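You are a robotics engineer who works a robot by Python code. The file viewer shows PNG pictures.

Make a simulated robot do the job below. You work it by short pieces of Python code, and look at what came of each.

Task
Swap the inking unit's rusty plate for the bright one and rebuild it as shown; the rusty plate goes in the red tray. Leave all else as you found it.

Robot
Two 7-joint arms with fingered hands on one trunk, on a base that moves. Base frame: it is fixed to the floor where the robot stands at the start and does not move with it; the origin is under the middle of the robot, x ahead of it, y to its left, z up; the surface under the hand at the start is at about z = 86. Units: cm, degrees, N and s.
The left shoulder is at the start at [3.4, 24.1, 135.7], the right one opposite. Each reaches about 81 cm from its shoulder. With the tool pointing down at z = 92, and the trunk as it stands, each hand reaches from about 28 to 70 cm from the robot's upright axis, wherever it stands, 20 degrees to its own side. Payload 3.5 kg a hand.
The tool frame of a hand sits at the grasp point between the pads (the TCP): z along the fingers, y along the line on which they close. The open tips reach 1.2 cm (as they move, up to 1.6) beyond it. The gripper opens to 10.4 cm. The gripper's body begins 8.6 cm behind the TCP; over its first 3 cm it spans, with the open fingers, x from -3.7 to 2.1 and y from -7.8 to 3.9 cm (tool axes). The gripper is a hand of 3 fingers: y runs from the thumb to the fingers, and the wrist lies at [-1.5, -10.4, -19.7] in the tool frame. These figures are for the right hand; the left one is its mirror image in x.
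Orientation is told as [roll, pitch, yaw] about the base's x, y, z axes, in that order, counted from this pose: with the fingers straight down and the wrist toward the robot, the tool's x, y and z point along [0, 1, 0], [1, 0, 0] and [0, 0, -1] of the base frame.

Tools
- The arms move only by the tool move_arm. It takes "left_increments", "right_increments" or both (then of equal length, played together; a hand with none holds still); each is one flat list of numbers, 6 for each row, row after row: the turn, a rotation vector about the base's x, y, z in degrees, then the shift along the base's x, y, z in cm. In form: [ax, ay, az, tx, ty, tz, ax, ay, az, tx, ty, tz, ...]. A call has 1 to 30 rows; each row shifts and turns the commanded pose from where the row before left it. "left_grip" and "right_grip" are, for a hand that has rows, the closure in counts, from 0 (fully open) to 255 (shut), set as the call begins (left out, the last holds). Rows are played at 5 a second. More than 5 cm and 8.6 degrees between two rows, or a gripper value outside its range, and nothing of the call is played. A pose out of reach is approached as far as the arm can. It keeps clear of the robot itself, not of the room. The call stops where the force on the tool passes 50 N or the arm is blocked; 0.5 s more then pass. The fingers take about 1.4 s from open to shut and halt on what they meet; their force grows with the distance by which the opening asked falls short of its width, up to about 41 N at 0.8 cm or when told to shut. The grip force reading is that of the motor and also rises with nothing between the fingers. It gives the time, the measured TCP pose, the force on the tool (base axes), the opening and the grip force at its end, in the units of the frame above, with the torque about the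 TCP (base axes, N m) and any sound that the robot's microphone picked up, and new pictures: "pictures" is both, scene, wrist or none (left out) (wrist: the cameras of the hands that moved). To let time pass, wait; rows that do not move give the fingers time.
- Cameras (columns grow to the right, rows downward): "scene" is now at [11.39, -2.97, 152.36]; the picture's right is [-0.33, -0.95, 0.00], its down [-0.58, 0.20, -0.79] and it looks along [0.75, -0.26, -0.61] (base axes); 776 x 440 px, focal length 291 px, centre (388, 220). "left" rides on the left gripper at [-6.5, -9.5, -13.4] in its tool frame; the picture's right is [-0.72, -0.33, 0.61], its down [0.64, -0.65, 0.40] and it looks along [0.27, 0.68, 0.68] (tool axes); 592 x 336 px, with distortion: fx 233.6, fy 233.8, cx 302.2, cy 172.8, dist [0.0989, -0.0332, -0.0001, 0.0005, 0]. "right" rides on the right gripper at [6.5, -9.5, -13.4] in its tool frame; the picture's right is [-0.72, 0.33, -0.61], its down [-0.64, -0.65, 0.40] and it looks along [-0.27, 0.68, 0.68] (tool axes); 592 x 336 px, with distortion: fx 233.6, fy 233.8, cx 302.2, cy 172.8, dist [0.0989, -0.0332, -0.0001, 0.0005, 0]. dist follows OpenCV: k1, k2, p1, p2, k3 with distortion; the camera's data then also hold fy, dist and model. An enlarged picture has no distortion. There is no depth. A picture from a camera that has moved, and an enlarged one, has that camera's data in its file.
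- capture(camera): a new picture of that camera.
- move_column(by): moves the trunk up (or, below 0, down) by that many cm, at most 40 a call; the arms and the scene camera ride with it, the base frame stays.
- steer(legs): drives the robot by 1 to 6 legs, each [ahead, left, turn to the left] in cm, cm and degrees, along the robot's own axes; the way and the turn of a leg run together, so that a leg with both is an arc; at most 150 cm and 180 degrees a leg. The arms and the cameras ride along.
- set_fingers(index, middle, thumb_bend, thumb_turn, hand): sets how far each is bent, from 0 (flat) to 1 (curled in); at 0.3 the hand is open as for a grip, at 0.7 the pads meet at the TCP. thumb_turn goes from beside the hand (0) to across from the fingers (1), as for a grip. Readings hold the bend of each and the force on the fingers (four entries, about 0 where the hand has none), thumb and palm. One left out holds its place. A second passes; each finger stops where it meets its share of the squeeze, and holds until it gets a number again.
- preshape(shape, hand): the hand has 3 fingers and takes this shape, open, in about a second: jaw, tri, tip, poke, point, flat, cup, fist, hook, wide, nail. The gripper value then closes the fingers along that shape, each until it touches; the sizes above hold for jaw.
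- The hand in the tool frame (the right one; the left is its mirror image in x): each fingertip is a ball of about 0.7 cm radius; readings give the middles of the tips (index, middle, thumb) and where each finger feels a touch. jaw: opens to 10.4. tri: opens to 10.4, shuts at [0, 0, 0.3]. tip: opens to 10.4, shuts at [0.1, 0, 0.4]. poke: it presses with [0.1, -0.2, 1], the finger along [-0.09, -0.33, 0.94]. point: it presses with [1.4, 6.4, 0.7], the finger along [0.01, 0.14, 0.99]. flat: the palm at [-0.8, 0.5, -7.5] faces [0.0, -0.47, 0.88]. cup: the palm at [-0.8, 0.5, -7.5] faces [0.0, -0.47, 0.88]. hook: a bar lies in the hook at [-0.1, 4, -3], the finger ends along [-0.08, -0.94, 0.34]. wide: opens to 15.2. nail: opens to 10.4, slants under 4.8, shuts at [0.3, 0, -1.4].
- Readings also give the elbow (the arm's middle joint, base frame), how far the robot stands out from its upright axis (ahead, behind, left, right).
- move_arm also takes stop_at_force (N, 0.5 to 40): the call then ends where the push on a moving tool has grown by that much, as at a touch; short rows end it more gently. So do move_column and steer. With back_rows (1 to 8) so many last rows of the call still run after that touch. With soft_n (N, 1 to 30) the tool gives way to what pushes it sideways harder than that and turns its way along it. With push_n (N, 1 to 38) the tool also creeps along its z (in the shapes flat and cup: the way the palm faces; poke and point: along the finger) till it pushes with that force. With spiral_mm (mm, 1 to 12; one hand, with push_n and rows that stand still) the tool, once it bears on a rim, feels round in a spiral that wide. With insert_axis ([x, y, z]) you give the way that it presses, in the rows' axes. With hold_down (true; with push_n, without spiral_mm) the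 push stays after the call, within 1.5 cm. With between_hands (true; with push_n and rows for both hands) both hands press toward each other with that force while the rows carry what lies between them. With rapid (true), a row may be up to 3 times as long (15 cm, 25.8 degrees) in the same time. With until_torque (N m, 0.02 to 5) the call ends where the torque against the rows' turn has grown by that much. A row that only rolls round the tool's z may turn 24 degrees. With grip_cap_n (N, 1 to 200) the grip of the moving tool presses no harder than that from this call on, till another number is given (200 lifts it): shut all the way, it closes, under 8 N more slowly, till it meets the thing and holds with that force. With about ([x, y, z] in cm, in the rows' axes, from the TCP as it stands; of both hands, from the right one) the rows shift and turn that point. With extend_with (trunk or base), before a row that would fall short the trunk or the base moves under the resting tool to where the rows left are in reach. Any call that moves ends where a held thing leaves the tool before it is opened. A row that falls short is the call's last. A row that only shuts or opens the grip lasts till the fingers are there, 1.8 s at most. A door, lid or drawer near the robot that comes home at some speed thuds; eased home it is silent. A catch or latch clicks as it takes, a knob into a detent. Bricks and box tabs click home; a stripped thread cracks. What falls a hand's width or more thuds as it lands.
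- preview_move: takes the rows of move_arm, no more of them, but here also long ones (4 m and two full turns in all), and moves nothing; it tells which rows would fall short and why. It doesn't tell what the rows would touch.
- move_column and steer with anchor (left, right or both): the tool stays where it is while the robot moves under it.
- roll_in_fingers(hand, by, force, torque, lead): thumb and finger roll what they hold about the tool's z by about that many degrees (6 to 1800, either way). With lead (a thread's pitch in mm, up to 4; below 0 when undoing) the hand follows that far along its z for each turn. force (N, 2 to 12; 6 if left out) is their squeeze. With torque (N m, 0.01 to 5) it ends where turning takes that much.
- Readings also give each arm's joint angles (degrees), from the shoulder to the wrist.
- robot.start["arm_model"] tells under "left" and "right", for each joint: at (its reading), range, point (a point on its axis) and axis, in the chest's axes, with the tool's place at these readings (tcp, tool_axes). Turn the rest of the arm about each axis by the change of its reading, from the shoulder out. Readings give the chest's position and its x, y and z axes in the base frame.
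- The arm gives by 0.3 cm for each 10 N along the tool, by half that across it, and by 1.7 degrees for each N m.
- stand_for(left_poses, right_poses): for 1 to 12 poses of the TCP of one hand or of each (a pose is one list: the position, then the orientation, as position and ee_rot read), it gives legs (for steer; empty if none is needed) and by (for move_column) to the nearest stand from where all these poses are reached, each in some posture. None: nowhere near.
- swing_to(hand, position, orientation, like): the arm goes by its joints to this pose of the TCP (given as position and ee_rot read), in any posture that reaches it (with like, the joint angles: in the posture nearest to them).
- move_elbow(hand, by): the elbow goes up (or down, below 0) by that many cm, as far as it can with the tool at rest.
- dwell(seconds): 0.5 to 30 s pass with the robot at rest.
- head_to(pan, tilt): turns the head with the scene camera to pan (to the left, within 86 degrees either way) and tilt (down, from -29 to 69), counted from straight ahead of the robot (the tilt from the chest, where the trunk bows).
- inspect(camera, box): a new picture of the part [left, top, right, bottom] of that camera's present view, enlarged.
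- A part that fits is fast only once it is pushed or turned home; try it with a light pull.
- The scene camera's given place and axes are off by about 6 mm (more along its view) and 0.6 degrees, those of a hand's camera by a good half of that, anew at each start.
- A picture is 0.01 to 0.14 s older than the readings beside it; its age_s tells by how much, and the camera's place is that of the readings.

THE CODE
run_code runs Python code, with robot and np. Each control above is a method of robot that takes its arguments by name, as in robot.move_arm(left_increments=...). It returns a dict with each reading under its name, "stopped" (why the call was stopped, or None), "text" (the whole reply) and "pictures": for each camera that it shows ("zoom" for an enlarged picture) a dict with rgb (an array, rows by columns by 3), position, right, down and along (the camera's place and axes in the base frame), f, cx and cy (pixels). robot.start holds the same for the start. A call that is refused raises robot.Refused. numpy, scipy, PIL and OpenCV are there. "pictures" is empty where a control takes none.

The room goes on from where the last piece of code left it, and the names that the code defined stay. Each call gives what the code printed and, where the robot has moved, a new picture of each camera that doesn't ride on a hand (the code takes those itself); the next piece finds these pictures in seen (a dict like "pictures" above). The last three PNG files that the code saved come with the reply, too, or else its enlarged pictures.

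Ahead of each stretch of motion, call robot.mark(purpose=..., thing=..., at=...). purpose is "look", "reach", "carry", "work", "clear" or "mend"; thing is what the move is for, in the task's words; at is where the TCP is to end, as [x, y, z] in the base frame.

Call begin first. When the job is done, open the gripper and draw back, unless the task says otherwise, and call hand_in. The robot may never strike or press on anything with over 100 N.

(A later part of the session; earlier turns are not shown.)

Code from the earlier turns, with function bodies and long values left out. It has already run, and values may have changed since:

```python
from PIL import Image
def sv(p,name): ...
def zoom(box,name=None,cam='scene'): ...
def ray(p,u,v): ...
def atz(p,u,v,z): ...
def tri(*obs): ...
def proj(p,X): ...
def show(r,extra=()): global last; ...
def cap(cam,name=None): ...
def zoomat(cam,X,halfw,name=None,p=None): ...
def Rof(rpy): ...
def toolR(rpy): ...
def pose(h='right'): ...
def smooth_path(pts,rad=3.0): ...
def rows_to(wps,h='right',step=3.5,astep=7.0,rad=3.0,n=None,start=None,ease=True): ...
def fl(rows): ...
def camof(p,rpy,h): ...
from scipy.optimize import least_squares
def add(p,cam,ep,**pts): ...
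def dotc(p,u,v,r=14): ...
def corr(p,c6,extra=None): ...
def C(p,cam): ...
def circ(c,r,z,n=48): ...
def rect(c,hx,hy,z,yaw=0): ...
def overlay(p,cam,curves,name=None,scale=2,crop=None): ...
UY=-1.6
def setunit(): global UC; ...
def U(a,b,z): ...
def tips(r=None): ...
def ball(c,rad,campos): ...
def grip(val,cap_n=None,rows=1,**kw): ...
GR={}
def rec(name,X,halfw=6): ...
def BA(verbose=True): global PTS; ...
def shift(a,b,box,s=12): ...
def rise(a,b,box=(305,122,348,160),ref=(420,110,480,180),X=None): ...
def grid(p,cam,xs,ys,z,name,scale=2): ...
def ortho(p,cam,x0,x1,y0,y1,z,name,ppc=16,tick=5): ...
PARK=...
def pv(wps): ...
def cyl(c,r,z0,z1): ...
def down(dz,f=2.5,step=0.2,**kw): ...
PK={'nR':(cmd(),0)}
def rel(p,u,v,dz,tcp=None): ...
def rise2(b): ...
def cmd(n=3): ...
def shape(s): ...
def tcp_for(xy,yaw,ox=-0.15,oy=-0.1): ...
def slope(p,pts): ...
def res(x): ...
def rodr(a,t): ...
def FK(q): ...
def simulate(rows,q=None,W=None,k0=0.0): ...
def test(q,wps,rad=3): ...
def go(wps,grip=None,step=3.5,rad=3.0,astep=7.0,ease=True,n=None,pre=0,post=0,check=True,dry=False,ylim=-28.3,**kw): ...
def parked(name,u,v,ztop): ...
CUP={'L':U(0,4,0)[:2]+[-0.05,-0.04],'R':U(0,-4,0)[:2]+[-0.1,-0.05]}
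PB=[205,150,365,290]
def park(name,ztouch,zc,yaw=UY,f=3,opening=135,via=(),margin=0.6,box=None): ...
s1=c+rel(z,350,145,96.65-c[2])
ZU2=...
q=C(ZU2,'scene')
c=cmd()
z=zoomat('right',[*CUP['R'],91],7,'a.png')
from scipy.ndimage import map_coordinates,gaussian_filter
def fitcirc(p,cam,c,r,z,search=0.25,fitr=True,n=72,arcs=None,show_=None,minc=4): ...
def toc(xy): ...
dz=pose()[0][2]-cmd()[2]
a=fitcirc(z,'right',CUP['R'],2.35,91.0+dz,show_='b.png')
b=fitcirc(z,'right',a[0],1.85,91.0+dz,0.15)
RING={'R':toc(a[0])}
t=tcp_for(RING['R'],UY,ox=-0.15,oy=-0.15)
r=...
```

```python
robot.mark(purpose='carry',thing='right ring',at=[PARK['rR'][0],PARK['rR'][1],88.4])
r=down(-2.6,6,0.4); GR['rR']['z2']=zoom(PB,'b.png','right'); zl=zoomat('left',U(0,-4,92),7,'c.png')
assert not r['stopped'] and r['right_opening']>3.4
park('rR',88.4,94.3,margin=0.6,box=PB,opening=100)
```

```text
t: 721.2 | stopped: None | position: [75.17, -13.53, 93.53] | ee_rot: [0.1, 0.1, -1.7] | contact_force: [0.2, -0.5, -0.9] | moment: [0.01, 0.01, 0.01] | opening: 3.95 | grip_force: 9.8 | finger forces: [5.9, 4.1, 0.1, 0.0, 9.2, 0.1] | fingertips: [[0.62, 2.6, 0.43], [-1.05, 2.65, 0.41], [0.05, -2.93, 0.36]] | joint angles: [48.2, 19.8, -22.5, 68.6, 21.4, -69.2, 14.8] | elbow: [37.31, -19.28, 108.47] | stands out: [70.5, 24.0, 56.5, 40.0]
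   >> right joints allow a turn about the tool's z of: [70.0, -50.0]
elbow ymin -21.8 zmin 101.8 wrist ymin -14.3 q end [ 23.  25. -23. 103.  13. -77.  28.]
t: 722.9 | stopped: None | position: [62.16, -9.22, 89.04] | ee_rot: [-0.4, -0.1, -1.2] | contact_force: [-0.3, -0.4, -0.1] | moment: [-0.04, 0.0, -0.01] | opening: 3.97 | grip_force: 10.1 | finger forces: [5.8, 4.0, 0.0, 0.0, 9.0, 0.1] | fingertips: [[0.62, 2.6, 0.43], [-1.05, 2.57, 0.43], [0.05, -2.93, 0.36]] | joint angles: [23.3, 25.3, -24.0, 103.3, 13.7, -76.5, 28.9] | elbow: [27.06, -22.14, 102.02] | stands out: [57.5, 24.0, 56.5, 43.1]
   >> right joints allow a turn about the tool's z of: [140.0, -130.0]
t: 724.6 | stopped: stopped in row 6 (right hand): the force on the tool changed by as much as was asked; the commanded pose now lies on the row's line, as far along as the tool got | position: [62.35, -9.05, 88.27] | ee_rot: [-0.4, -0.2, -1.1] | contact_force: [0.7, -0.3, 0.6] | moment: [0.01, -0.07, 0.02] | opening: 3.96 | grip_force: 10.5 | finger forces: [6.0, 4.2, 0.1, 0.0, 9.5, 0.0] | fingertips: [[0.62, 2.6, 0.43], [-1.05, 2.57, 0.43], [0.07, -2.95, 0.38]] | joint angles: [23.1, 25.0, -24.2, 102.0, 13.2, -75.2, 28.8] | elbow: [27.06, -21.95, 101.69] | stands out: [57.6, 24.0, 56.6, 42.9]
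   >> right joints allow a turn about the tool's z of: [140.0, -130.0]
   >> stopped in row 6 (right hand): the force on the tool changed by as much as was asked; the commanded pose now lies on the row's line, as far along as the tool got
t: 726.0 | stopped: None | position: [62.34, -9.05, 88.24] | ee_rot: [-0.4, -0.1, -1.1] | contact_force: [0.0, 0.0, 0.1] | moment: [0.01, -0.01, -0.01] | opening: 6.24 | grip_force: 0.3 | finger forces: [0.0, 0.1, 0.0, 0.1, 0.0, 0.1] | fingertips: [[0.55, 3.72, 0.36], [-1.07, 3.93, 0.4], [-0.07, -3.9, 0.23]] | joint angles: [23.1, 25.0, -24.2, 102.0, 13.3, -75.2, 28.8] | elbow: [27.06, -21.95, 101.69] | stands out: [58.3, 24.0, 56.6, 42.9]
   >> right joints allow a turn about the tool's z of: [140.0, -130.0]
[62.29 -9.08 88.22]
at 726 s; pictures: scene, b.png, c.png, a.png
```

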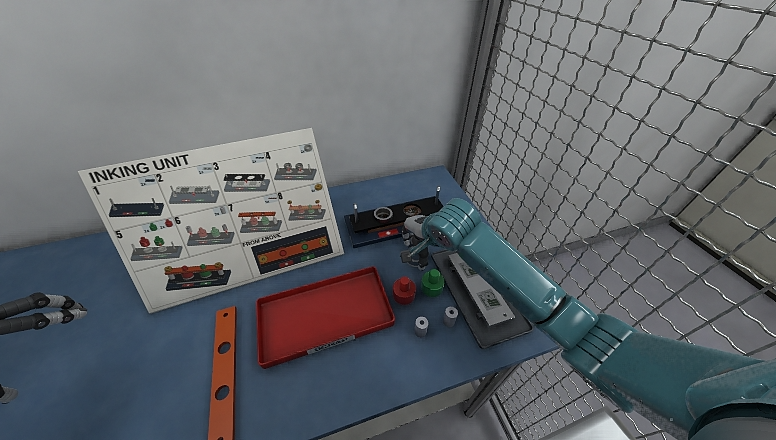

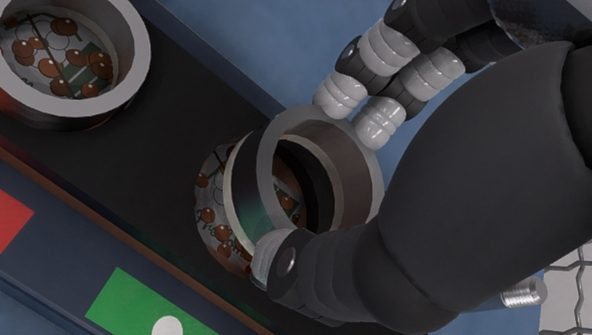

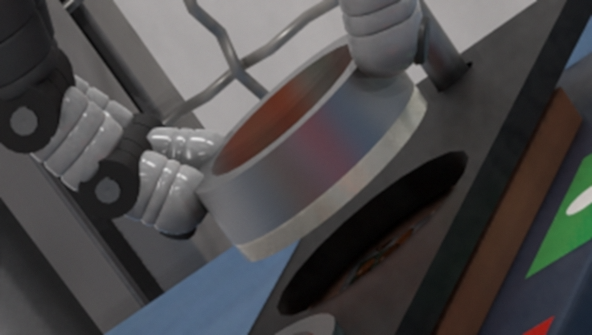

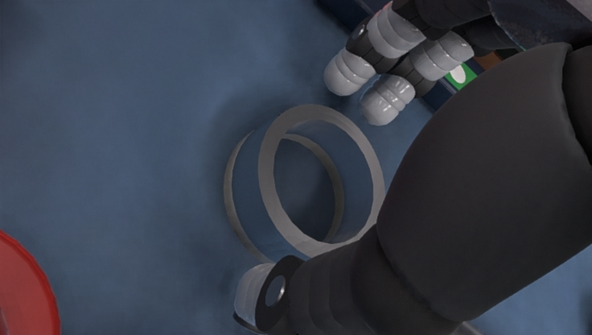

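```python
g=GR['rR_park']; a=fitcirc(g['z'],'right',g['pose'][0][:2]+[-0.15,-0.15],2.4,88.35+g['pose'][0][2]-g['cmd'][2]); PK['rR']=np.r_[toc(a[0]),88.35]; print(a,PK['rR'])
c=cmd(); t=tcp_for(CUP['L'],UY,ox=-0.15,oy=-0.15)
robot.mark(purpose='reach',thing='left ring',at=[t[0],t[1],90.98])
r=go([([c[0],c[1],93],UY),([69,-7,94.5],UY),([t[0],t[1],95],UY),([t[0],t[1],93.0],UY)],rad=2,grip=95)
z=zoomat('right',[*CUP['L'],91],7,None); dz=pose()[0][2]-cmd()[2]
a=fitcirc(z,'right',CUP['L'],2.4,91.0+dz,show_='b.png'); print(a); RING['L']=toc(a[0]); print(RING)
assert a[2]>40 and np.linalg.norm(RING['L']-CUP['L'])<0.35
t=tcp_for(RING['L'],UY,ox=-0.15,oy=-0.15)
r=go([([t[0],t[1],90.95],UY)],step=1.0,stop_at_force=4)
if not r['stopped']:
    r=grip(255,10); print(r['right_touch'])
    GR['rL']=dict(cmd=cmd(),pose=pose(),z=zoom(PB,'a.png','right'))
```

```text
(array([62.21, -9.25]), np.float64(2.373401037086114), 50) [62.16 -9.28 88.35]
elbow ymin -22.0 zmin 102.1 wrist ymin -10.2 q end [ 50.  12. -28.  67.  14. -70.  23.]
t: 728.0 | stopped: None | position: [75.52, -5.41, 93.06] | ee_rot: [0.1, 0.1, -1.6] | contact_force: [-0.2, -0.2, -0.3] | moment: [-0.02, 0.03, -0.01] | opening: 6.54 | grip_force: 0.0 | finger forces: [0.1, 0.0, 0.0, 0.0, 0.0, 0.0] | fingertips: [[0.61, 3.92, 0.43], [-1.08, 3.96, 0.31], [-0.01, -4.12, 0.28]] | joint angles: [49.6, 11.6, -27.2, 67.3, 14.0, -70.3, 22.5] | elbow: [38.69, -14.63, 108.09] | stands out: [71.5, 24.0, 56.6, 35.8]
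   >> right joints allow a turn about the tool's z of: [60.0, -60.0]
(array([75.44, -5.46]), np.float64(2.417439304716427), 62)
{'R': array([ 75.  , -13.55]), 'L': array([75.34, -5.48])}
t: 729.2 | stopped: None | position: [75.55, -5.36, 90.98] | ee_rot: [0.0, 0.0, -1.6] | contact_force: [0.1, -0.1, -0.4] | moment: [0.0, 0.0, -0.03] | opening: 6.54 | grip_force: 0.0 | finger forces: [0.1, 0.1, 0.0, 0.0, 0.0, 0.1] | fingertips: [[0.61, 3.92, 0.43], [-1.08, 3.96, 0.31], [-0.01, -4.12, 0.28]] | joint angles: [48.5, 11.0, -27.5, 64.5, 13.2, -66.7, 22.6] | elbow: [38.24, -14.37, 107.76] | stands out: [71.5, 24.0, 56.5, 35.4]
   >> right joints allow a turn about the tool's z of: [60.0, -60.0]
t: 730.9 | stopped: None | position: [75.54, -5.35, 90.96] | ee_rot: [0.1, 0.0, -1.6] | contact_force: [-0.8, 1.2, -0.5] | moment: [0.0, -0.05, -0.01] | opening: 4.14 | grip_force: 9.1 | finger forces: [4.8, 1.7, 0.0, 0.0, 5.5, 0.0] | fingertips: [[0.59, 2.47, 0.39], [-1.15, 2.71, 0.45], [0.03, -3.13, 0.26]] | joint angles: [48.5, 11.0, -27.5, 64.6, 13.2, -66.7, 22.7] | elbow: [38.19, -14.61, 107.75] | stands out: [70.8, 24.0, 56.6, 35.4]
   >> right joints allow a turn about the tool's z of: [60.0, -60.0]
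[[0.51, 2.04, 0.53], [-0.95, 1.98, 0.41], [-0.11, -2.61, 0.33]]
at 731 s; pictures: scene, b.png, a.png
```

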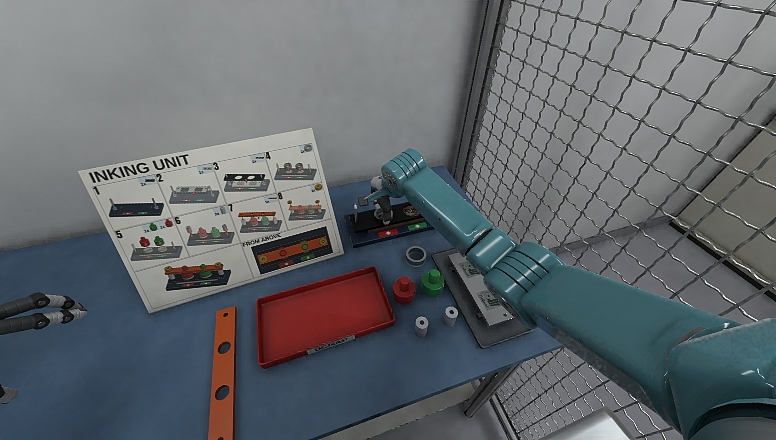

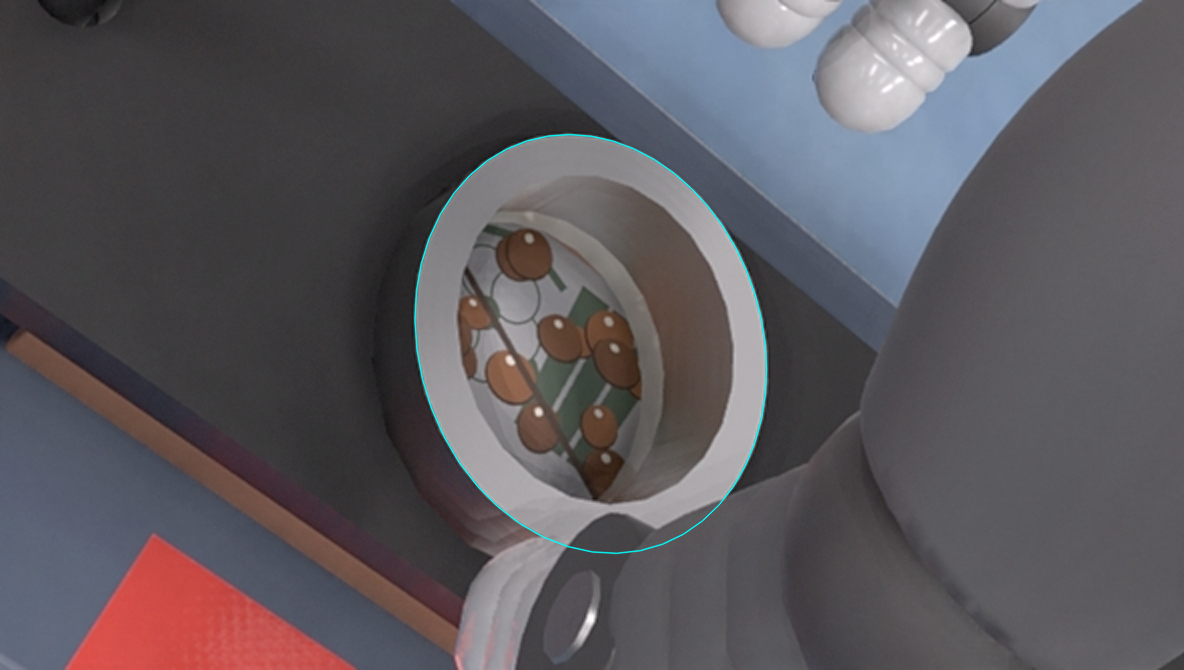

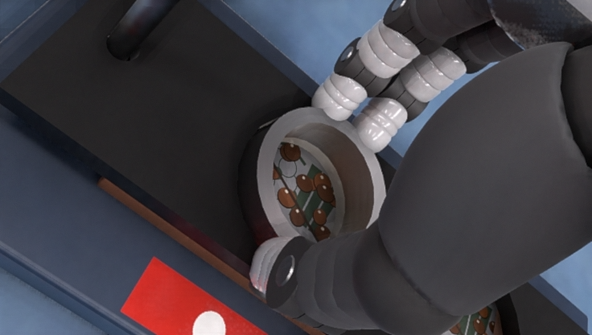

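```python
robot.mark(purpose='carry',thing='left ring',at=[PARK['rL'][0],PARK['rL'][1],88.3])
r=down(-2.6,6,0.4); GR['rL']['z2']=zoom(PB,'b.png','right')
assert not r['stopped'] and r['right_opening']>3.4
park('rL',88.3,94.3,margin=0.5,box=PB,opening=100)
g=GR['rL_park']; a=fitcirc(g['z'],'right',g['pose'][0][:2]+[-0.25,-0.15],2.4,88.35+g['pose'][0][2]-g['cmd'][2]); PK['rL']=np.r_[toc(a[0]),88.35]; print(a,PK['rL'])
zl=zoomat('left',U(0,0,90),14,'c.png')
```

```text
t: 732.8 | stopped: None | position: [75.42, -5.27, 93.56] | ee_rot: [0.1, 0.0, -1.6] | contact_force: [0.4, 0.2, -1.5] | moment: [0.01, 0.02, 0.01] | opening: 3.98 | grip_force: 9.7 | finger forces: [6.2, 2.8, 0.0, 0.0, 9.0, 0.1] | fingertips: [[0.7, 2.39, 0.41], [-1.14, 2.49, 0.39], [0.03, -3.13, 0.26]] | joint angles: [49.7, 11.5, -26.9, 68.0, 13.8, -71.0, 22.5] | elbow: [38.66, -14.98, 108.32] | stands out: [70.7, 24.0, 56.6, 35.7]
   >> right joints allow a turn about the tool's z of: [60.0, -60.0]
elbow ymin -17.9 zmin 101.0 wrist ymin -6.3 q end [ 26.  17. -30. 102.   6. -80.  34.]
t: 734.6 | stopped: None | position: [62.23, -2.63, 88.75] | ee_rot: [0.0, 0.0, -1.6] | contact_force: [-0.2, -0.4, -1.5] | moment: [-0.01, 0.0, 0.03] | opening: 3.98 | grip_force: 9.9 | finger forces: [6.1, 3.5, 0.0, 0.1, 9.5, 0.0] | fingertips: [[0.7, 2.39, 0.41], [-1.08, 2.41, 0.41], [0.09, -3.11, 0.29]] | joint angles: [25.8, 17.7, -30.1, 101.7, 5.9, -79.7, 34.1] | elbow: [28.82, -18.0, 101.14] | stands out: [57.4, 24.0, 56.6, 38.7]
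   >> right joints allow a turn about the tool's z of: [130.0, -130.0]
t: 736.3 | stopped: stopped in row 6 (right hand): the force on the tool changed by as much as was asked; the commanded pose now lies on the row's line, as far along as the tool got | position: [62.31, -2.73, 88.21] | ee_rot: [0.1, 0.0, -1.6] | contact_force: [0.1, 0.5, 1.1] | moment: [0.02, 0.03, 0.02] | opening: 3.93 | grip_force: 10.0 | finger forces: [6.4, 4.1, 0.0, 0.0, 9.8, 0.0] | fingertips: [[0.57, 2.43, 0.37], [-1.09, 2.42, 0.27], [-0.05, -3.07, 0.26]] | joint angles: [25.5, 17.6, -30.1, 100.6, 5.8, -78.4, 34.0] | elbow: [28.47, -17.9, 101.17] | stands out: [57.5, 24.0, 56.6, 38.7]
   >> right joints allow a turn about the tool's z of: [130.0, -130.0]
   >> stopped in row 6 (right hand): the force on the tool changed by as much as was asked; the commanded pose now lies on the row's line, as far along as the tool got
t: 737.7 | stopped: None | position: [62.29, -2.74, 88.17] | ee_rot: [0.0, 0.0, -1.6] | contact_force: [-0.4, -0.6, 0.0] | moment: [-0.04, 0.01, -0.01] | opening: 6.34 | grip_force: 0.0 | finger forces: [0.0, 0.0, 0.0, 0.1, 0.1, 0.1] | fingertips: [[0.55, 3.74, 0.37], [-1.12, 3.77, 0.34], [0.0, -4.0, 0.25]] | joint angles: [25.5, 17.6, -30.1, 100.6, 5.8, -78.3, 34.0] | elbow: [28.47, -17.87, 101.19] | stands out: [58.3, 24.0, 56.6, 38.7]
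   >> right joints allow a turn about the tool's z of: [130.0, -130.0]
[62.3  -2.69 88.12]
(array([62.04, -2.77]), np.float64(2.3634789454627594), 48) [62.06 -2.72 88.35]
at 738 s; pictures: scene, b.png, a.png, c.png
```

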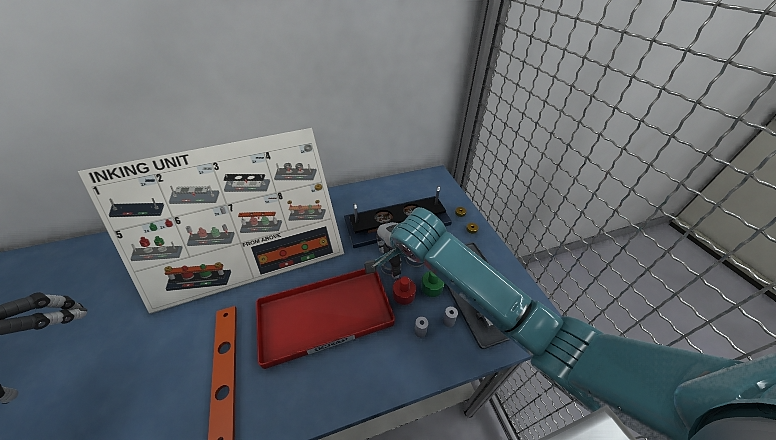

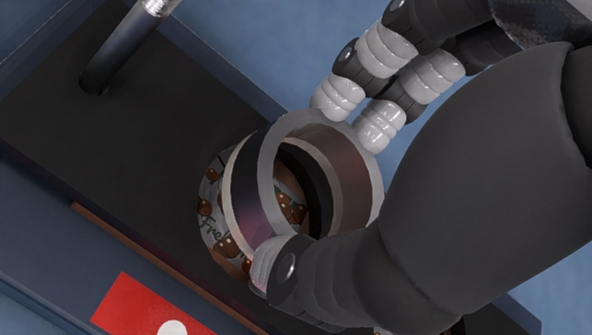

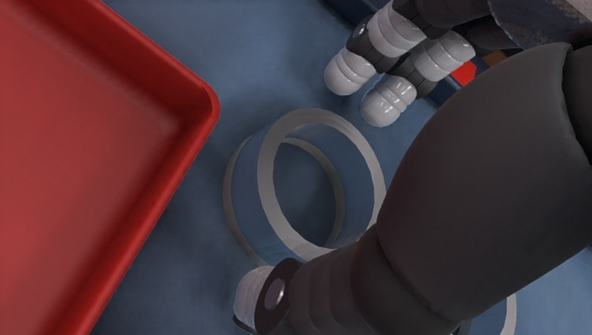

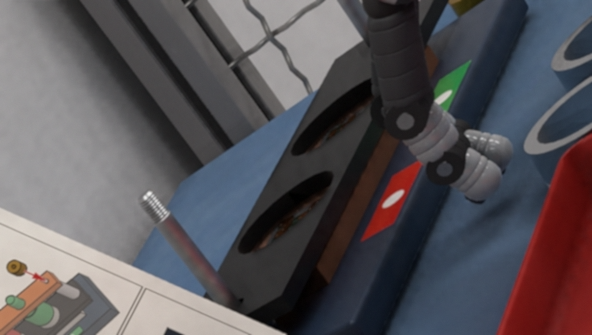

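```python
c=cmd(); MC=np.array([75.19,-9.5]); t=tcp_for(MC,UY,ox=-0.1,oy=-0.1)
robot.mark(purpose='reach',thing='black mask',at=[t[0],t[1],89.9])
r=go([([c[0],c[1],93],UY),([69,-6.5,94.3],UY),([t[0],t[1],94.5],UY),([t[0],t[1],92.0],UY)],rad=2,grip=68)
Rm=cap('right','b.png'); z=zoomat('right',U(0,4,90),11,None,Rm); zl=zoomat('left',U(0,0,90),9)
off=np.r_[pose()[0]-cmd()]; print(off)
cv_=[rect(MC+off[:2],2.9,12.5,89.87+off[2],UY),rect(MC+off[:2],2.9,12.5,89.27+off[2],UY),rect(MC+off[:2],2.87,9,89.0+off[2],UY),circ(RING['L']+off[:2],2.5,89.87+off[2])]
overlay(z,'right',cv_,'a.png'); overlay(zl,'left',cv_+[ball(x,0.65,zl['position']) for x in tips()],'c.png');
```

```text
elbow ymin -18.3 zmin 101.3 wrist ymin -10.6 q end [ 48.  16. -25.  67.  17. -68.  19.]
t: 739.6 | stopped: None | position: [75.37, -9.37, 92.07] | ee_rot: [0.1, 0.1, -1.6] | contact_force: [0.1, -0.2, 0.8] | moment: [0.02, -0.01, -0.02] | opening: 7.68 | grip_force: 0.0 | finger forces: [0.0, 0.0, 0.0, 0.0, 0.0, 0.0] | fingertips: [[0.66, 4.52, 0.36], [-1.1, 4.52, 0.44], [-0.02, -4.59, 0.35]] | joint angles: [47.8, 15.2, -24.4, 67.2, 16.8, -68.0, 18.4] | elbow: [37.6, -16.98, 107.74] | stands out: [71.6, 24.0, 56.6, 37.6]
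   >> right joints allow a turn about the tool's z of: [70.0, -60.0]
[0.14 0.08 0.02]
at 740 s; pictures: scene, b.png, a.png, c.png
```

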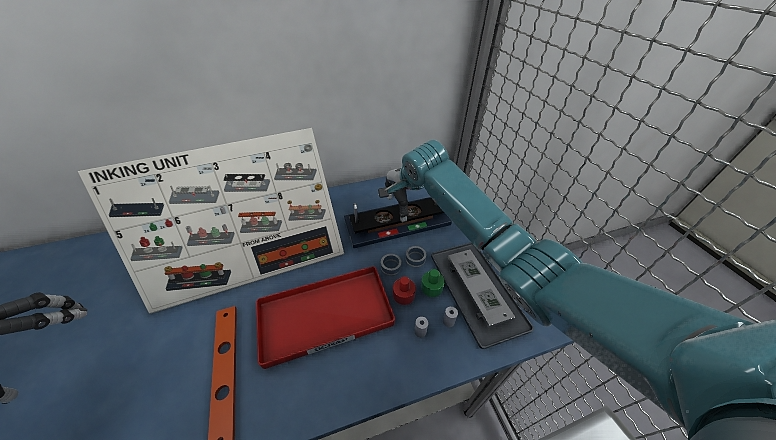

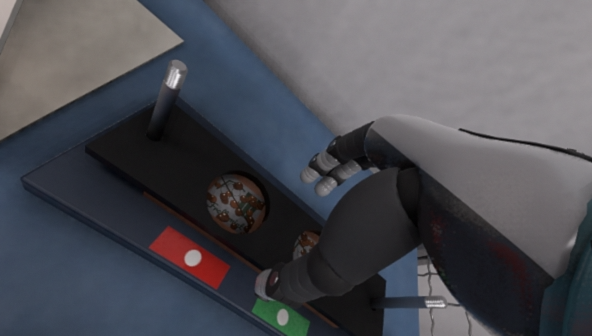

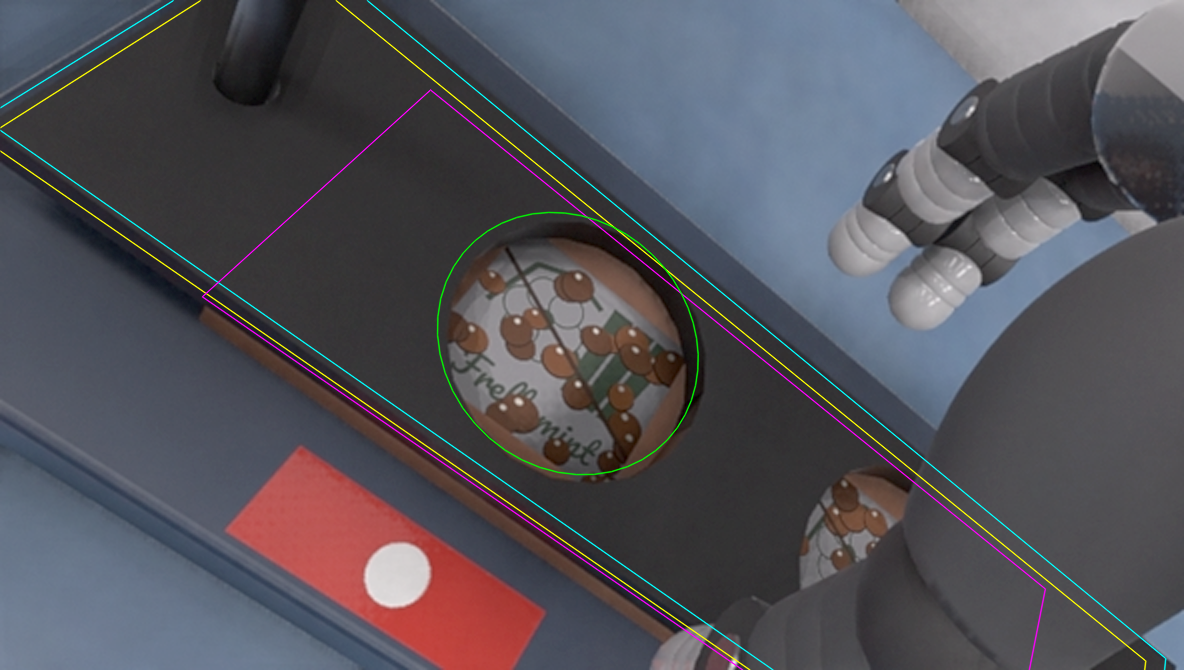

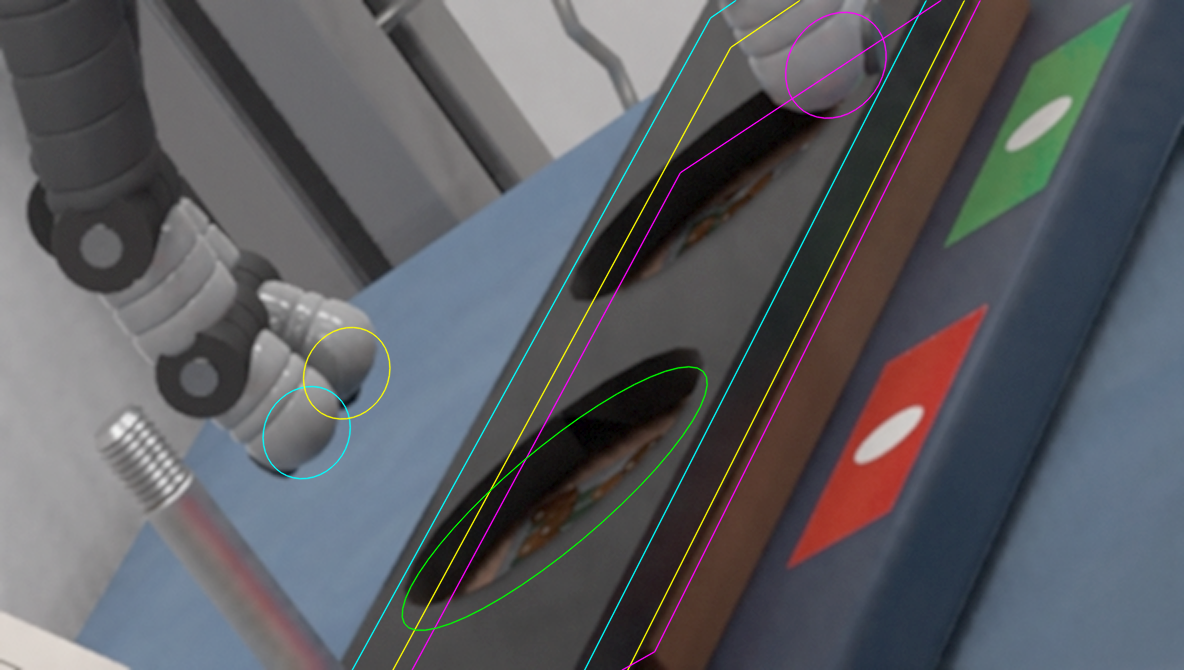

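```python
t=tcp_for(MC+[-0.04,-0.03],UY,ox=-0.1,oy=-0.1)
r=go([([t[0],t[1],89.92],UY)],step=1.0,stop_at_force=4)
ML=[70,70,200,170]; MR=[330,265,450,335]
if not r['stopped']:
    r=grip(255,16); print(r['right_touch'])
    GR['mask']=dict(cmd=cmd(),pose=pose(),full=cap('right'),zl=zoom(ML,None,'right'),zr=zoom(MR,None,'right'),z=zoom(PB,'b.png','right'))
    im=np.hstack([GR['mask']['zl']['rgb'],GR['mask']['zr']['rgb']]); Image.fromarray((255*(im/255)**0.55).astype(np.uint8)).save('a.png')
    zoomat('left',U(0,0,90),6,'c.png')
```

```text
t: 740.9 | stopped: None | position: [75.42, -9.32, 89.98] | ee_rot: [0.0, 0.0, -1.6] | contact_force: [0.4, 0.0, 0.2] | moment: [-0.01, 0.0, -0.03] | opening: 7.68 | grip_force: 0.0 | finger forces: [0.0, 0.1, 0.0, 0.1, 0.1, 0.1] | fingertips: [[0.66, 4.52, 0.36], [-1.1, 4.52, 0.44], [-0.02, -4.59, 0.35]] | joint angles: [47.0, 14.5, -24.8, 64.1, 16.1, -64.3, 18.3] | elbow: [37.81, -16.73, 107.45] | stands out: [71.7, 24.0, 56.6, 37.2]
   >> right joints allow a turn about the tool's z of: [60.0, -50.0]
t: 742.6 | stopped: None | position: [75.41, -9.33, 89.98] | ee_rot: [0.1, -0.2, -1.7] | contact_force: [0.9, 0.0, 0.0] | moment: [0.0, -0.02, -0.04] | opening: 5.33 | grip_force: 16.2 | finger forces: [10.4, 5.8, 0.0, 0.0, 15.7, 0.0] | fingertips: [[0.69, 3.21, 0.37], [-1.1, 3.33, 0.44], [0.04, -3.67, 0.35]] | joint angles: [46.9, 14.5, -24.7, 64.2, 16.1, -64.3, 18.4] | elbow: [37.57, -16.5, 107.72] | stands out: [71.0, 24.0, 56.6, 37.2]
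   >> right joints allow a turn about the tool's z of: [60.0, -50.0]
[[0.55, 2.77, 0.4], [-1.06, 2.81, 0.41], [0.0, -3.2, 0.28]]
at 743 s; pictures: scene, b.png, a.png, c.png
```

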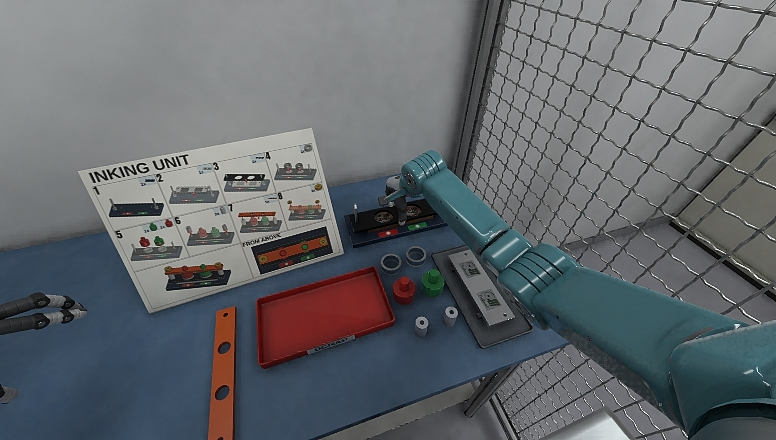

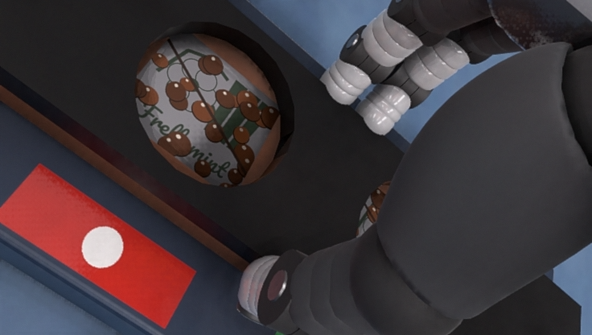

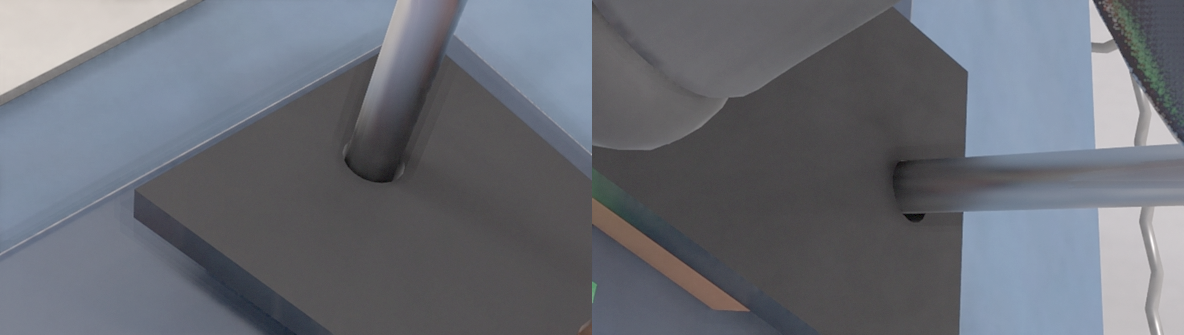

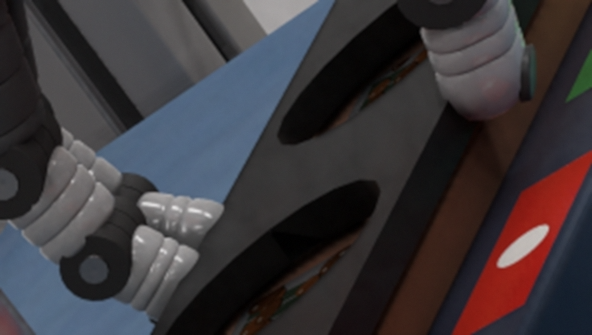

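```python
robot.mark(purpose='carry',thing='black mask',at=[50.5,33.6,88.1])
r=robot.move_arm(right_increments=[0,0,0,0,0,0.3]*4+[0,0,0,0,0,0.5]*14,stop_at_force=9); show(r)
GR['mask']['zl2']=zoom(ML,None,'right'); GR['mask']['zr2']=zoom(MR,None,'right'); GR['mask']['cmd2']=cmd(); GR['mask']['pose2']=pose()
im=np.hstack([GR['mask']['zl2']['rgb'],GR['mask']['zr2']['rgb']]); Image.fromarray((255*(im/255)**0.55).astype(np.uint8)).save('a.png')
zoomat('left',U(0,0,94),15,'c.png'); cap('right','b.png');
```

```text
t: 746.8 | stopped: None | position: [75.26, -9.4, 98.07] | ee_rot: [0.0, -0.1, -1.6] | contact_force: [0.0, 0.8, -1.1] | moment: [0.02, -0.02, -0.02] | opening: 5.3 | grip_force: 15.7 | finger forces: [10.3, 5.8, 0.0, 0.0, 16.0, 0.1] | fingertips: [[0.63, 3.22, 0.49], [-1.1, 3.33, 0.44], [0.04, -3.67, 0.35]] | joint angles: [51.3, 16.1, -23.1, 73.7, 18.1, -77.5, 18.5] | elbow: [38.92, -17.48, 109.8] | stands out: [70.9, 24.0, 56.6, 38.2]
   >> right joints allow a turn about the tool's z of: [70.0, -60.0]
at 747 s; pictures: scene, a.png, c.png, b.png
```

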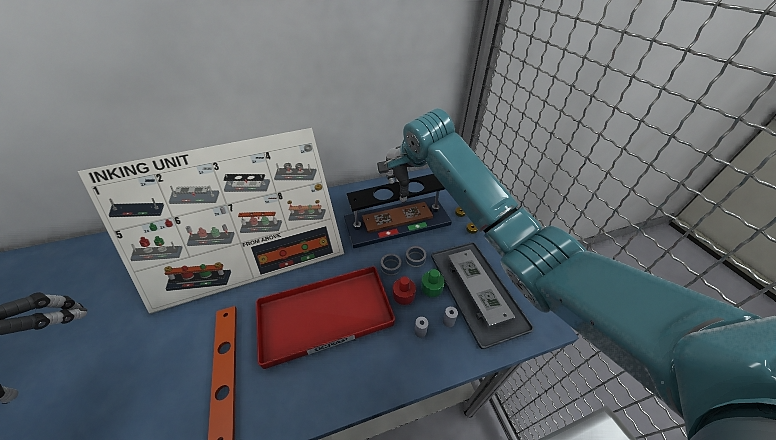

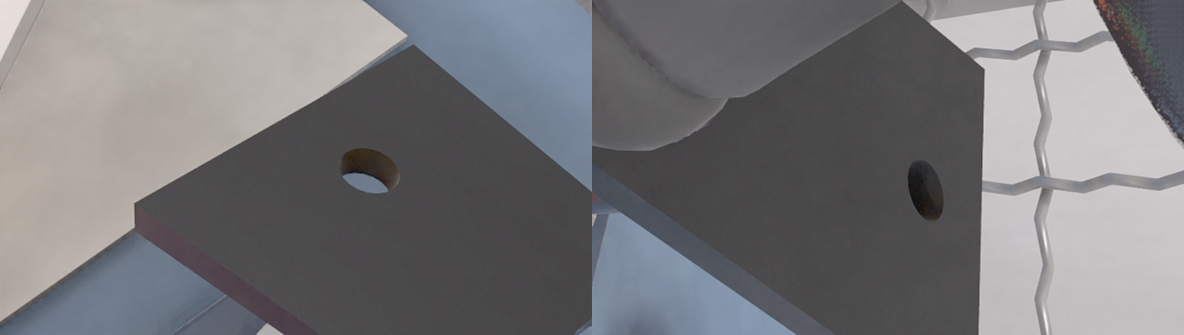

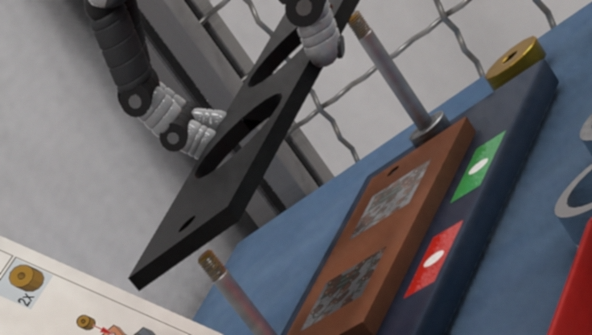

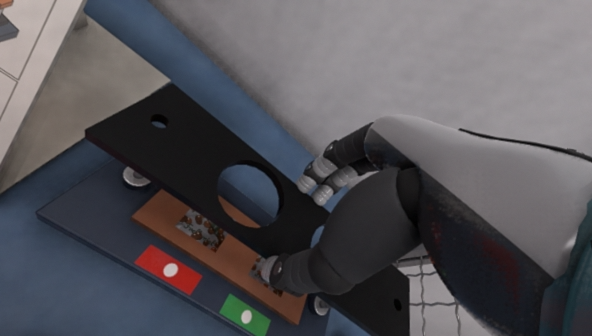

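```python
c=cmd()
r=go([([c[0],c[1],99.5],None),([63,1,99.5],25),([54,20,97],72),([50.48,33.65,93],90),([50.48,33.65,88.9],90)],rad=4)
cap('right','a.png'); zoomat('scene',pose()[0],17,'b.png'); ZU3=zoomat('scene',U(0,0,90),15,'c.png')
```

```text
elbow ymin -18.4 zmin 104.4 wrist ymin -9.9 q end [ 46. -16. -56.  62.  47. -67. -36.]
t: 751.7 | stopped: None | position: [50.7, 33.69, 88.72] | ee_rot: [-0.1, 0.0, 89.9] | contact_force: [0.8, 0.3, -1.3] | moment: [-0.01, 0.0, -0.01] | opening: 5.29 | grip_force: 16.0 | finger forces: [10.0, 5.6, 0.0, 0.0, 15.6, 0.0] | fingertips: [[0.63, 3.22, 0.49], [-1.08, 3.15, 0.41], [0.04, -3.67, 0.35]] | joint angles: [59.9, -10.4, -79.1, 61.7, 67.1, -53.4, -25.6] | elbow: [40.09, -1.97, 111.29] | stands out: [49.0, 24.0, 56.6, 30.2]
   >> right joints allow a turn about the tool's z of: [70.0, -30.0]
at 752 s; pictures: scene, a.png, b.png, c.png
```

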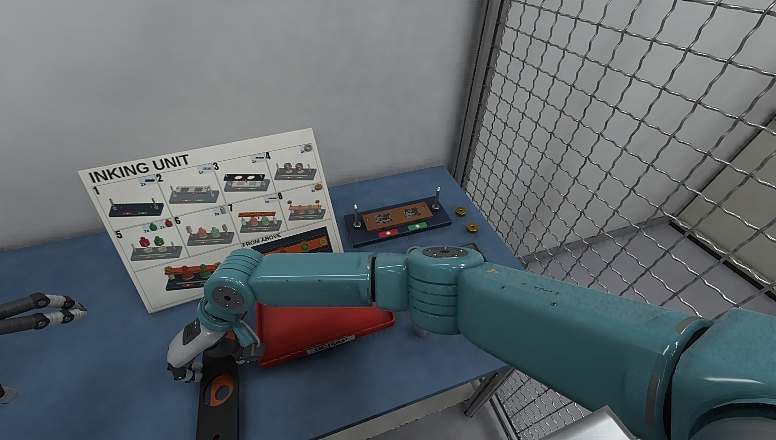

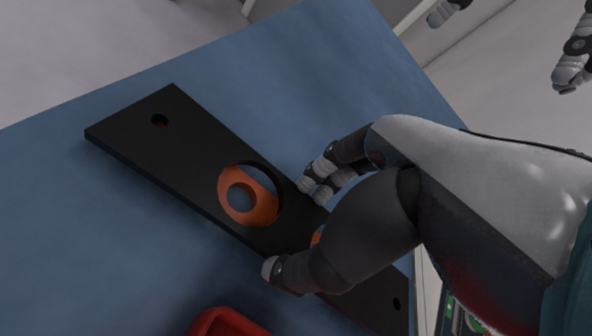

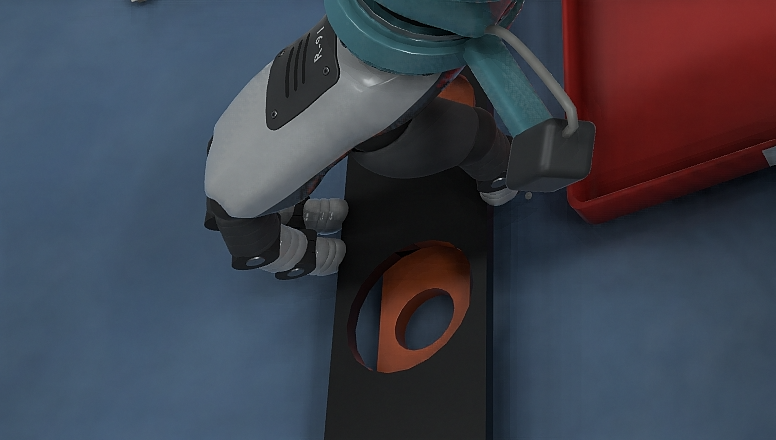

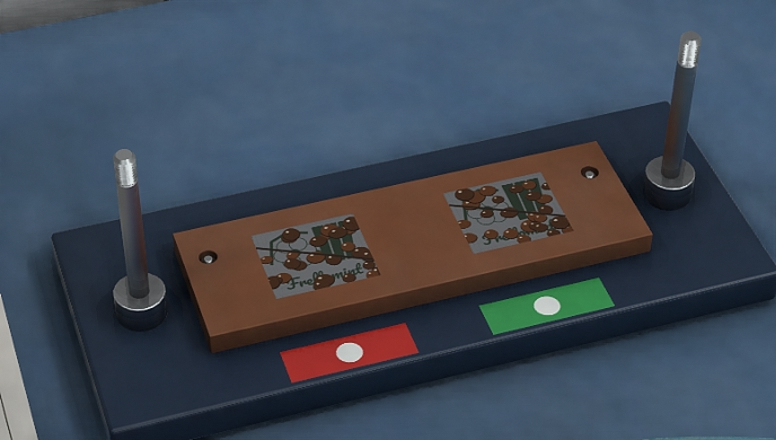

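```python
r=down(1.4,3.5,0.2); assert r['stopped']
robot.mark(purpose='clear',thing='black mask',at=[50.5,33.6,92])
r=grip(76)
GR['mask_park']=dict(cmd=cmd(),pose=pose(),full=cap('right'),zl=zoom(ML,None,'right'),zr=zoom(MR,None,'right')); print(GR['mask_park']['cmd'])
im=np.hstack([GR['mask_park']['zl']['rgb'],GR['mask_park']['zr']['rgb']]); Image.fromarray((255*(im/255)**0.55).astype(np.uint8)).save('a.png')
q=C(ZU3,'scene'); K=[atz(q,u,v,89.0) for u,v in [(173,233),(598,141),(652,236),(211,338)]]; H=[atz(q,u,v,89.0) for u,v in [(208,257),(590,173)]]
print(np.array(K),np.mean(K,0),np.array(H),np.linalg.norm(H[0]-H[1])); print('studs',atz(q,124,155,96.23),atz(q,690,37,96.23))
c=cmd(); PC=np.mean(K,0)[:2]; t=tcp_for(PC,UY,ox=-0.1,oy=-0.15)
robot.mark(purpose='reach',thing='rusty plate',at=[t[0],t[1],88.95])
r=go([([c[0],c[1],94],90),([55,16,98],55),([64,-3,99],8),([t[0],t[1],97],UY),([t[0],t[1],91.5],UY)],rad=4,grip=68)
Rp=cap('right','b.png')
```

```text
t: 753.6 | stopped: stopped in row 7 (right hand): the force on the tool changed by as much as was asked; the commanded pose now lies on the row's line, as far along as the tool got | position: [50.49, 33.6, 88.07] | ee_rot: [-0.1, -0.1, 89.8] | contact_force: [-0.1, 0.6, 1.1] | moment: [0.04, 0.01, -0.01] | opening: 5.29 | grip_force: 15.9 | finger forces: [10.4, 5.6, 0.0, 0.1, 15.7, 0.0] | fingertips: [[0.63, 3.22, 0.49], [-1.08, 3.15, 0.41], [0.04, -3.67, 0.35]] | joint angles: [63.5, -10.3, -86.1, 60.1, 73.6, -48.2, -24.9] | elbow: [41.07, -2.06, 112.61] | stands out: [49.0, 24.0, 56.6, 30.2]
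   >> right joints allow a turn about the tool's z of: [80.0, -20.0]
   >> stopped in row 7 (right hand): the force on the tool changed by as much as was asked; the commanded pose now lies on the row's line, as far along as the tool got
t: 754.7 | stopped: None | position: [50.49, 33.58, 88.04] | ee_rot: [-0.2, 0.0, 89.8] | contact_force: [1.2, -0.6, -0.2] | moment: [-0.03, 0.03, -0.01] | opening: 7.43 | grip_force: 0.1 | finger forces: [0.0, 0.0, 0.0, 0.0, 0.0, 0.0] | fingertips: [[0.72, 4.27, 0.38], [-1.07, 4.24, 0.43], [-0.04, -4.51, 0.31]] | joint angles: [63.5, -10.3, -86.2, 60.1, 73.5, -48.2, -24.9] | elbow: [41.07, -2.06, 112.61] | stands out: [49.0, 24.0, 56.6, 30.2]
   >> right joints allow a turn about the tool's z of: [80.0, -20.0]
[50.52 33.67 88.01]
[[ 78.41  -0.71  89.  ]
 [ 77.8  -18.72  89.  ]
 [ 71.96 -18.38  89.  ]
 [ 72.51  -0.51  89.  ]] [75.17 -9.58 89.  ] [[ 76.67  -1.63  89.  ]
 [ 76.12 -17.6   89.  ]] 15.982848350559596
studs [75.48  1.43 96.23] [ 74.79 -20.47  96.23]
elbow ymin -28.0 zmin 113.3 wrist ymin -10.6 q end [ 66.  31. -71.  66.  42. -54.  44.]
t: 760.4 | stopped: None | position: [75.27, -9.43, 91.48] | ee_rot: [0.1, -0.1, -1.6] | contact_force: [-0.7, 0.4, 0.9] | moment: [-0.02, -0.04, 0.02] | opening: 7.82 | grip_force: 0.0 | finger forces: [0.0, 0.0, 0.1, 0.0, 0.0, 0.0] | fingertips: [[0.63, 4.46, 0.38], [-1.1, 4.48, 0.41], [0.0, -4.63, 0.34]] | joint angles: [67.0, 31.3, -72.6, 66.5, 42.7, -53.6, 44.3] | elbow: [40.44, -23.75, 115.63] | stands out: [71.6, 24.0, 56.6, 44.7]
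   >> right joints allow a turn about the tool's z of: [70.0, -50.0]
at 760 s; pictures: scene, a.png, b.png
```

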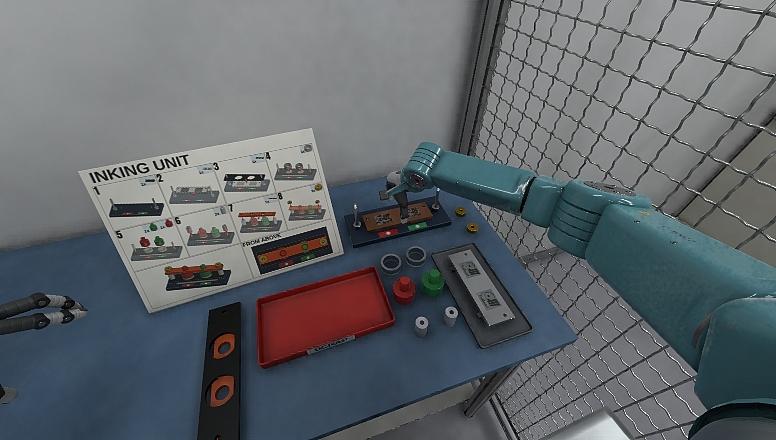

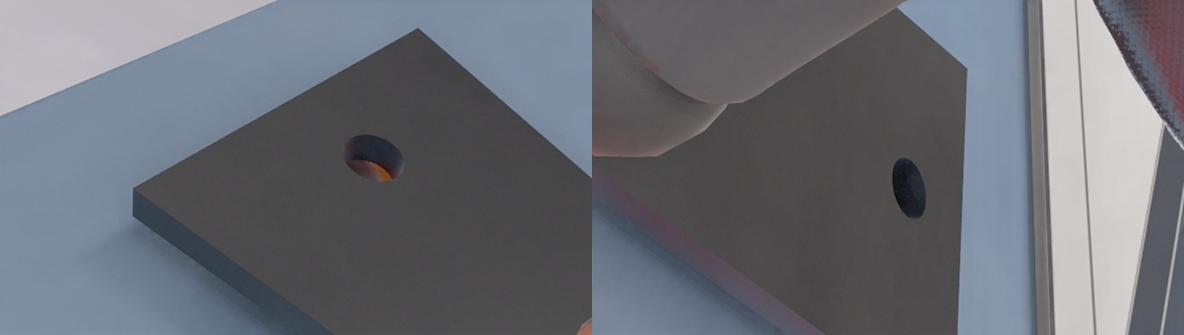

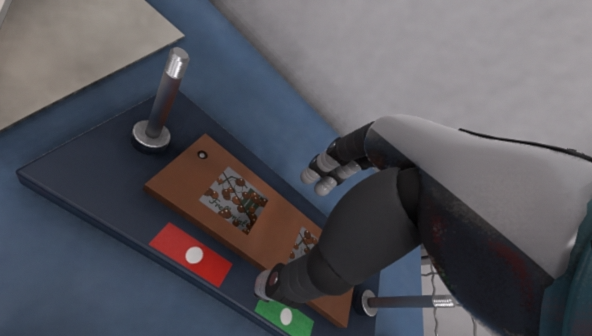

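```python
r=robot.move_elbow(hand='right',by=-9); show(r)
r=go([([t[0],t[1],89.06],UY)],step=1.0,stop_at_force=4)
PL=[125,105,245,205]; PR=[300,280,400,336]
if not r['stopped']:
    r=grip(255,25); print(r['right_touch'])
    GR['plate']=dict(cmd=cmd(),pose=pose(),full=cap('right','b.png'),zl=zoom(PL,None,'right'),zr=zoom(PR,None,'right'))
    im=np.hstack([GR['plate']['zl']['rgb'],GR['plate']['zr']['rgb']]); Image.fromarray((255*(im/255)**0.7).astype(np.uint8)).save('a.png')
    GR['plate']['left']=zoomat('left',U(0,0,89),12,'c.png'); print(GR['plate']['cmd'])
```

```text
t: 762.0 | stopped: None | position: [75.23, -9.54, 91.33] | ee_rot: [0.2, 0.0, -1.6] | contact_force: [-0.3, 0.4, -0.7] | moment: [0.0, 0.01, 0.04] | opening: 7.82 | grip_force: 0.0 | finger forces: [0.0, 0.1, 0.0, 0.0, 0.0, 0.1] | fingertips: [[0.63, 4.46, 0.38], [-1.1, 4.48, 0.41], [0.0, -4.63, 0.34]] | joint angles: [46.2, 12.6, -19.5, 66.6, 13.7, -67.7, 14.9] | elbow: [37.64, -15.89, 107.14] | stands out: [71.5, 24.0, 56.6, 36.1]
t: 763.4 | stopped: None | position: [75.27, -9.48, 89.05] | ee_rot: [0.0, -0.1, -1.6] | contact_force: [0.4, 0.3, 0.6] | moment: [0.0, 0.0, -0.01] | opening: 7.82 | grip_force: 0.1 | finger forces: [0.0, 0.0, 0.0, 0.0, 0.0, 0.1] | fingertips: [[0.63, 4.46, 0.38], [-1.1, 4.48, 0.41], [0.0, -4.63, 0.34]] | joint angles: [45.5, 11.9, -20.0, 62.9, 13.1, -63.5, 14.9] | elbow: [37.07, -15.39, 107.01] | stands out: [71.6, 24.0, 56.6, 35.8]
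   >> right joints allow a turn about the tool's z of: [60.0, -50.0]
t: 765.0 | stopped: None | position: [75.29, -9.49, 89.06] | ee_rot: [0.1, -0.2, -1.6] | contact_force: [2.3, 0.4, 0.9] | moment: [0.01, 0.02, 0.02] | opening: 5.77 | grip_force: 9.3 | finger forces: [1.1, 0.2, 0.0, 0.0, 0.3, 0.1] | fingertips: [[0.6, 3.32, 0.41], [-1.11, 3.31, 0.33], [-0.02, -3.87, 0.29]] | joint angles: [45.5, 11.9, -20.0, 62.9, 13.1, -63.4, 14.9] | elbow: [37.07, -15.39, 107.01] | stands out: [71.2, 24.0, 56.6, 35.8]
   >> right joints allow a turn about the tool's z of: [60.0, -50.0]
[[0.6, 2.86, 0.42], None, None]
[75.38 -9.46 89.07]
at 765 s; pictures: scene, b.png, a.png, c.png
```

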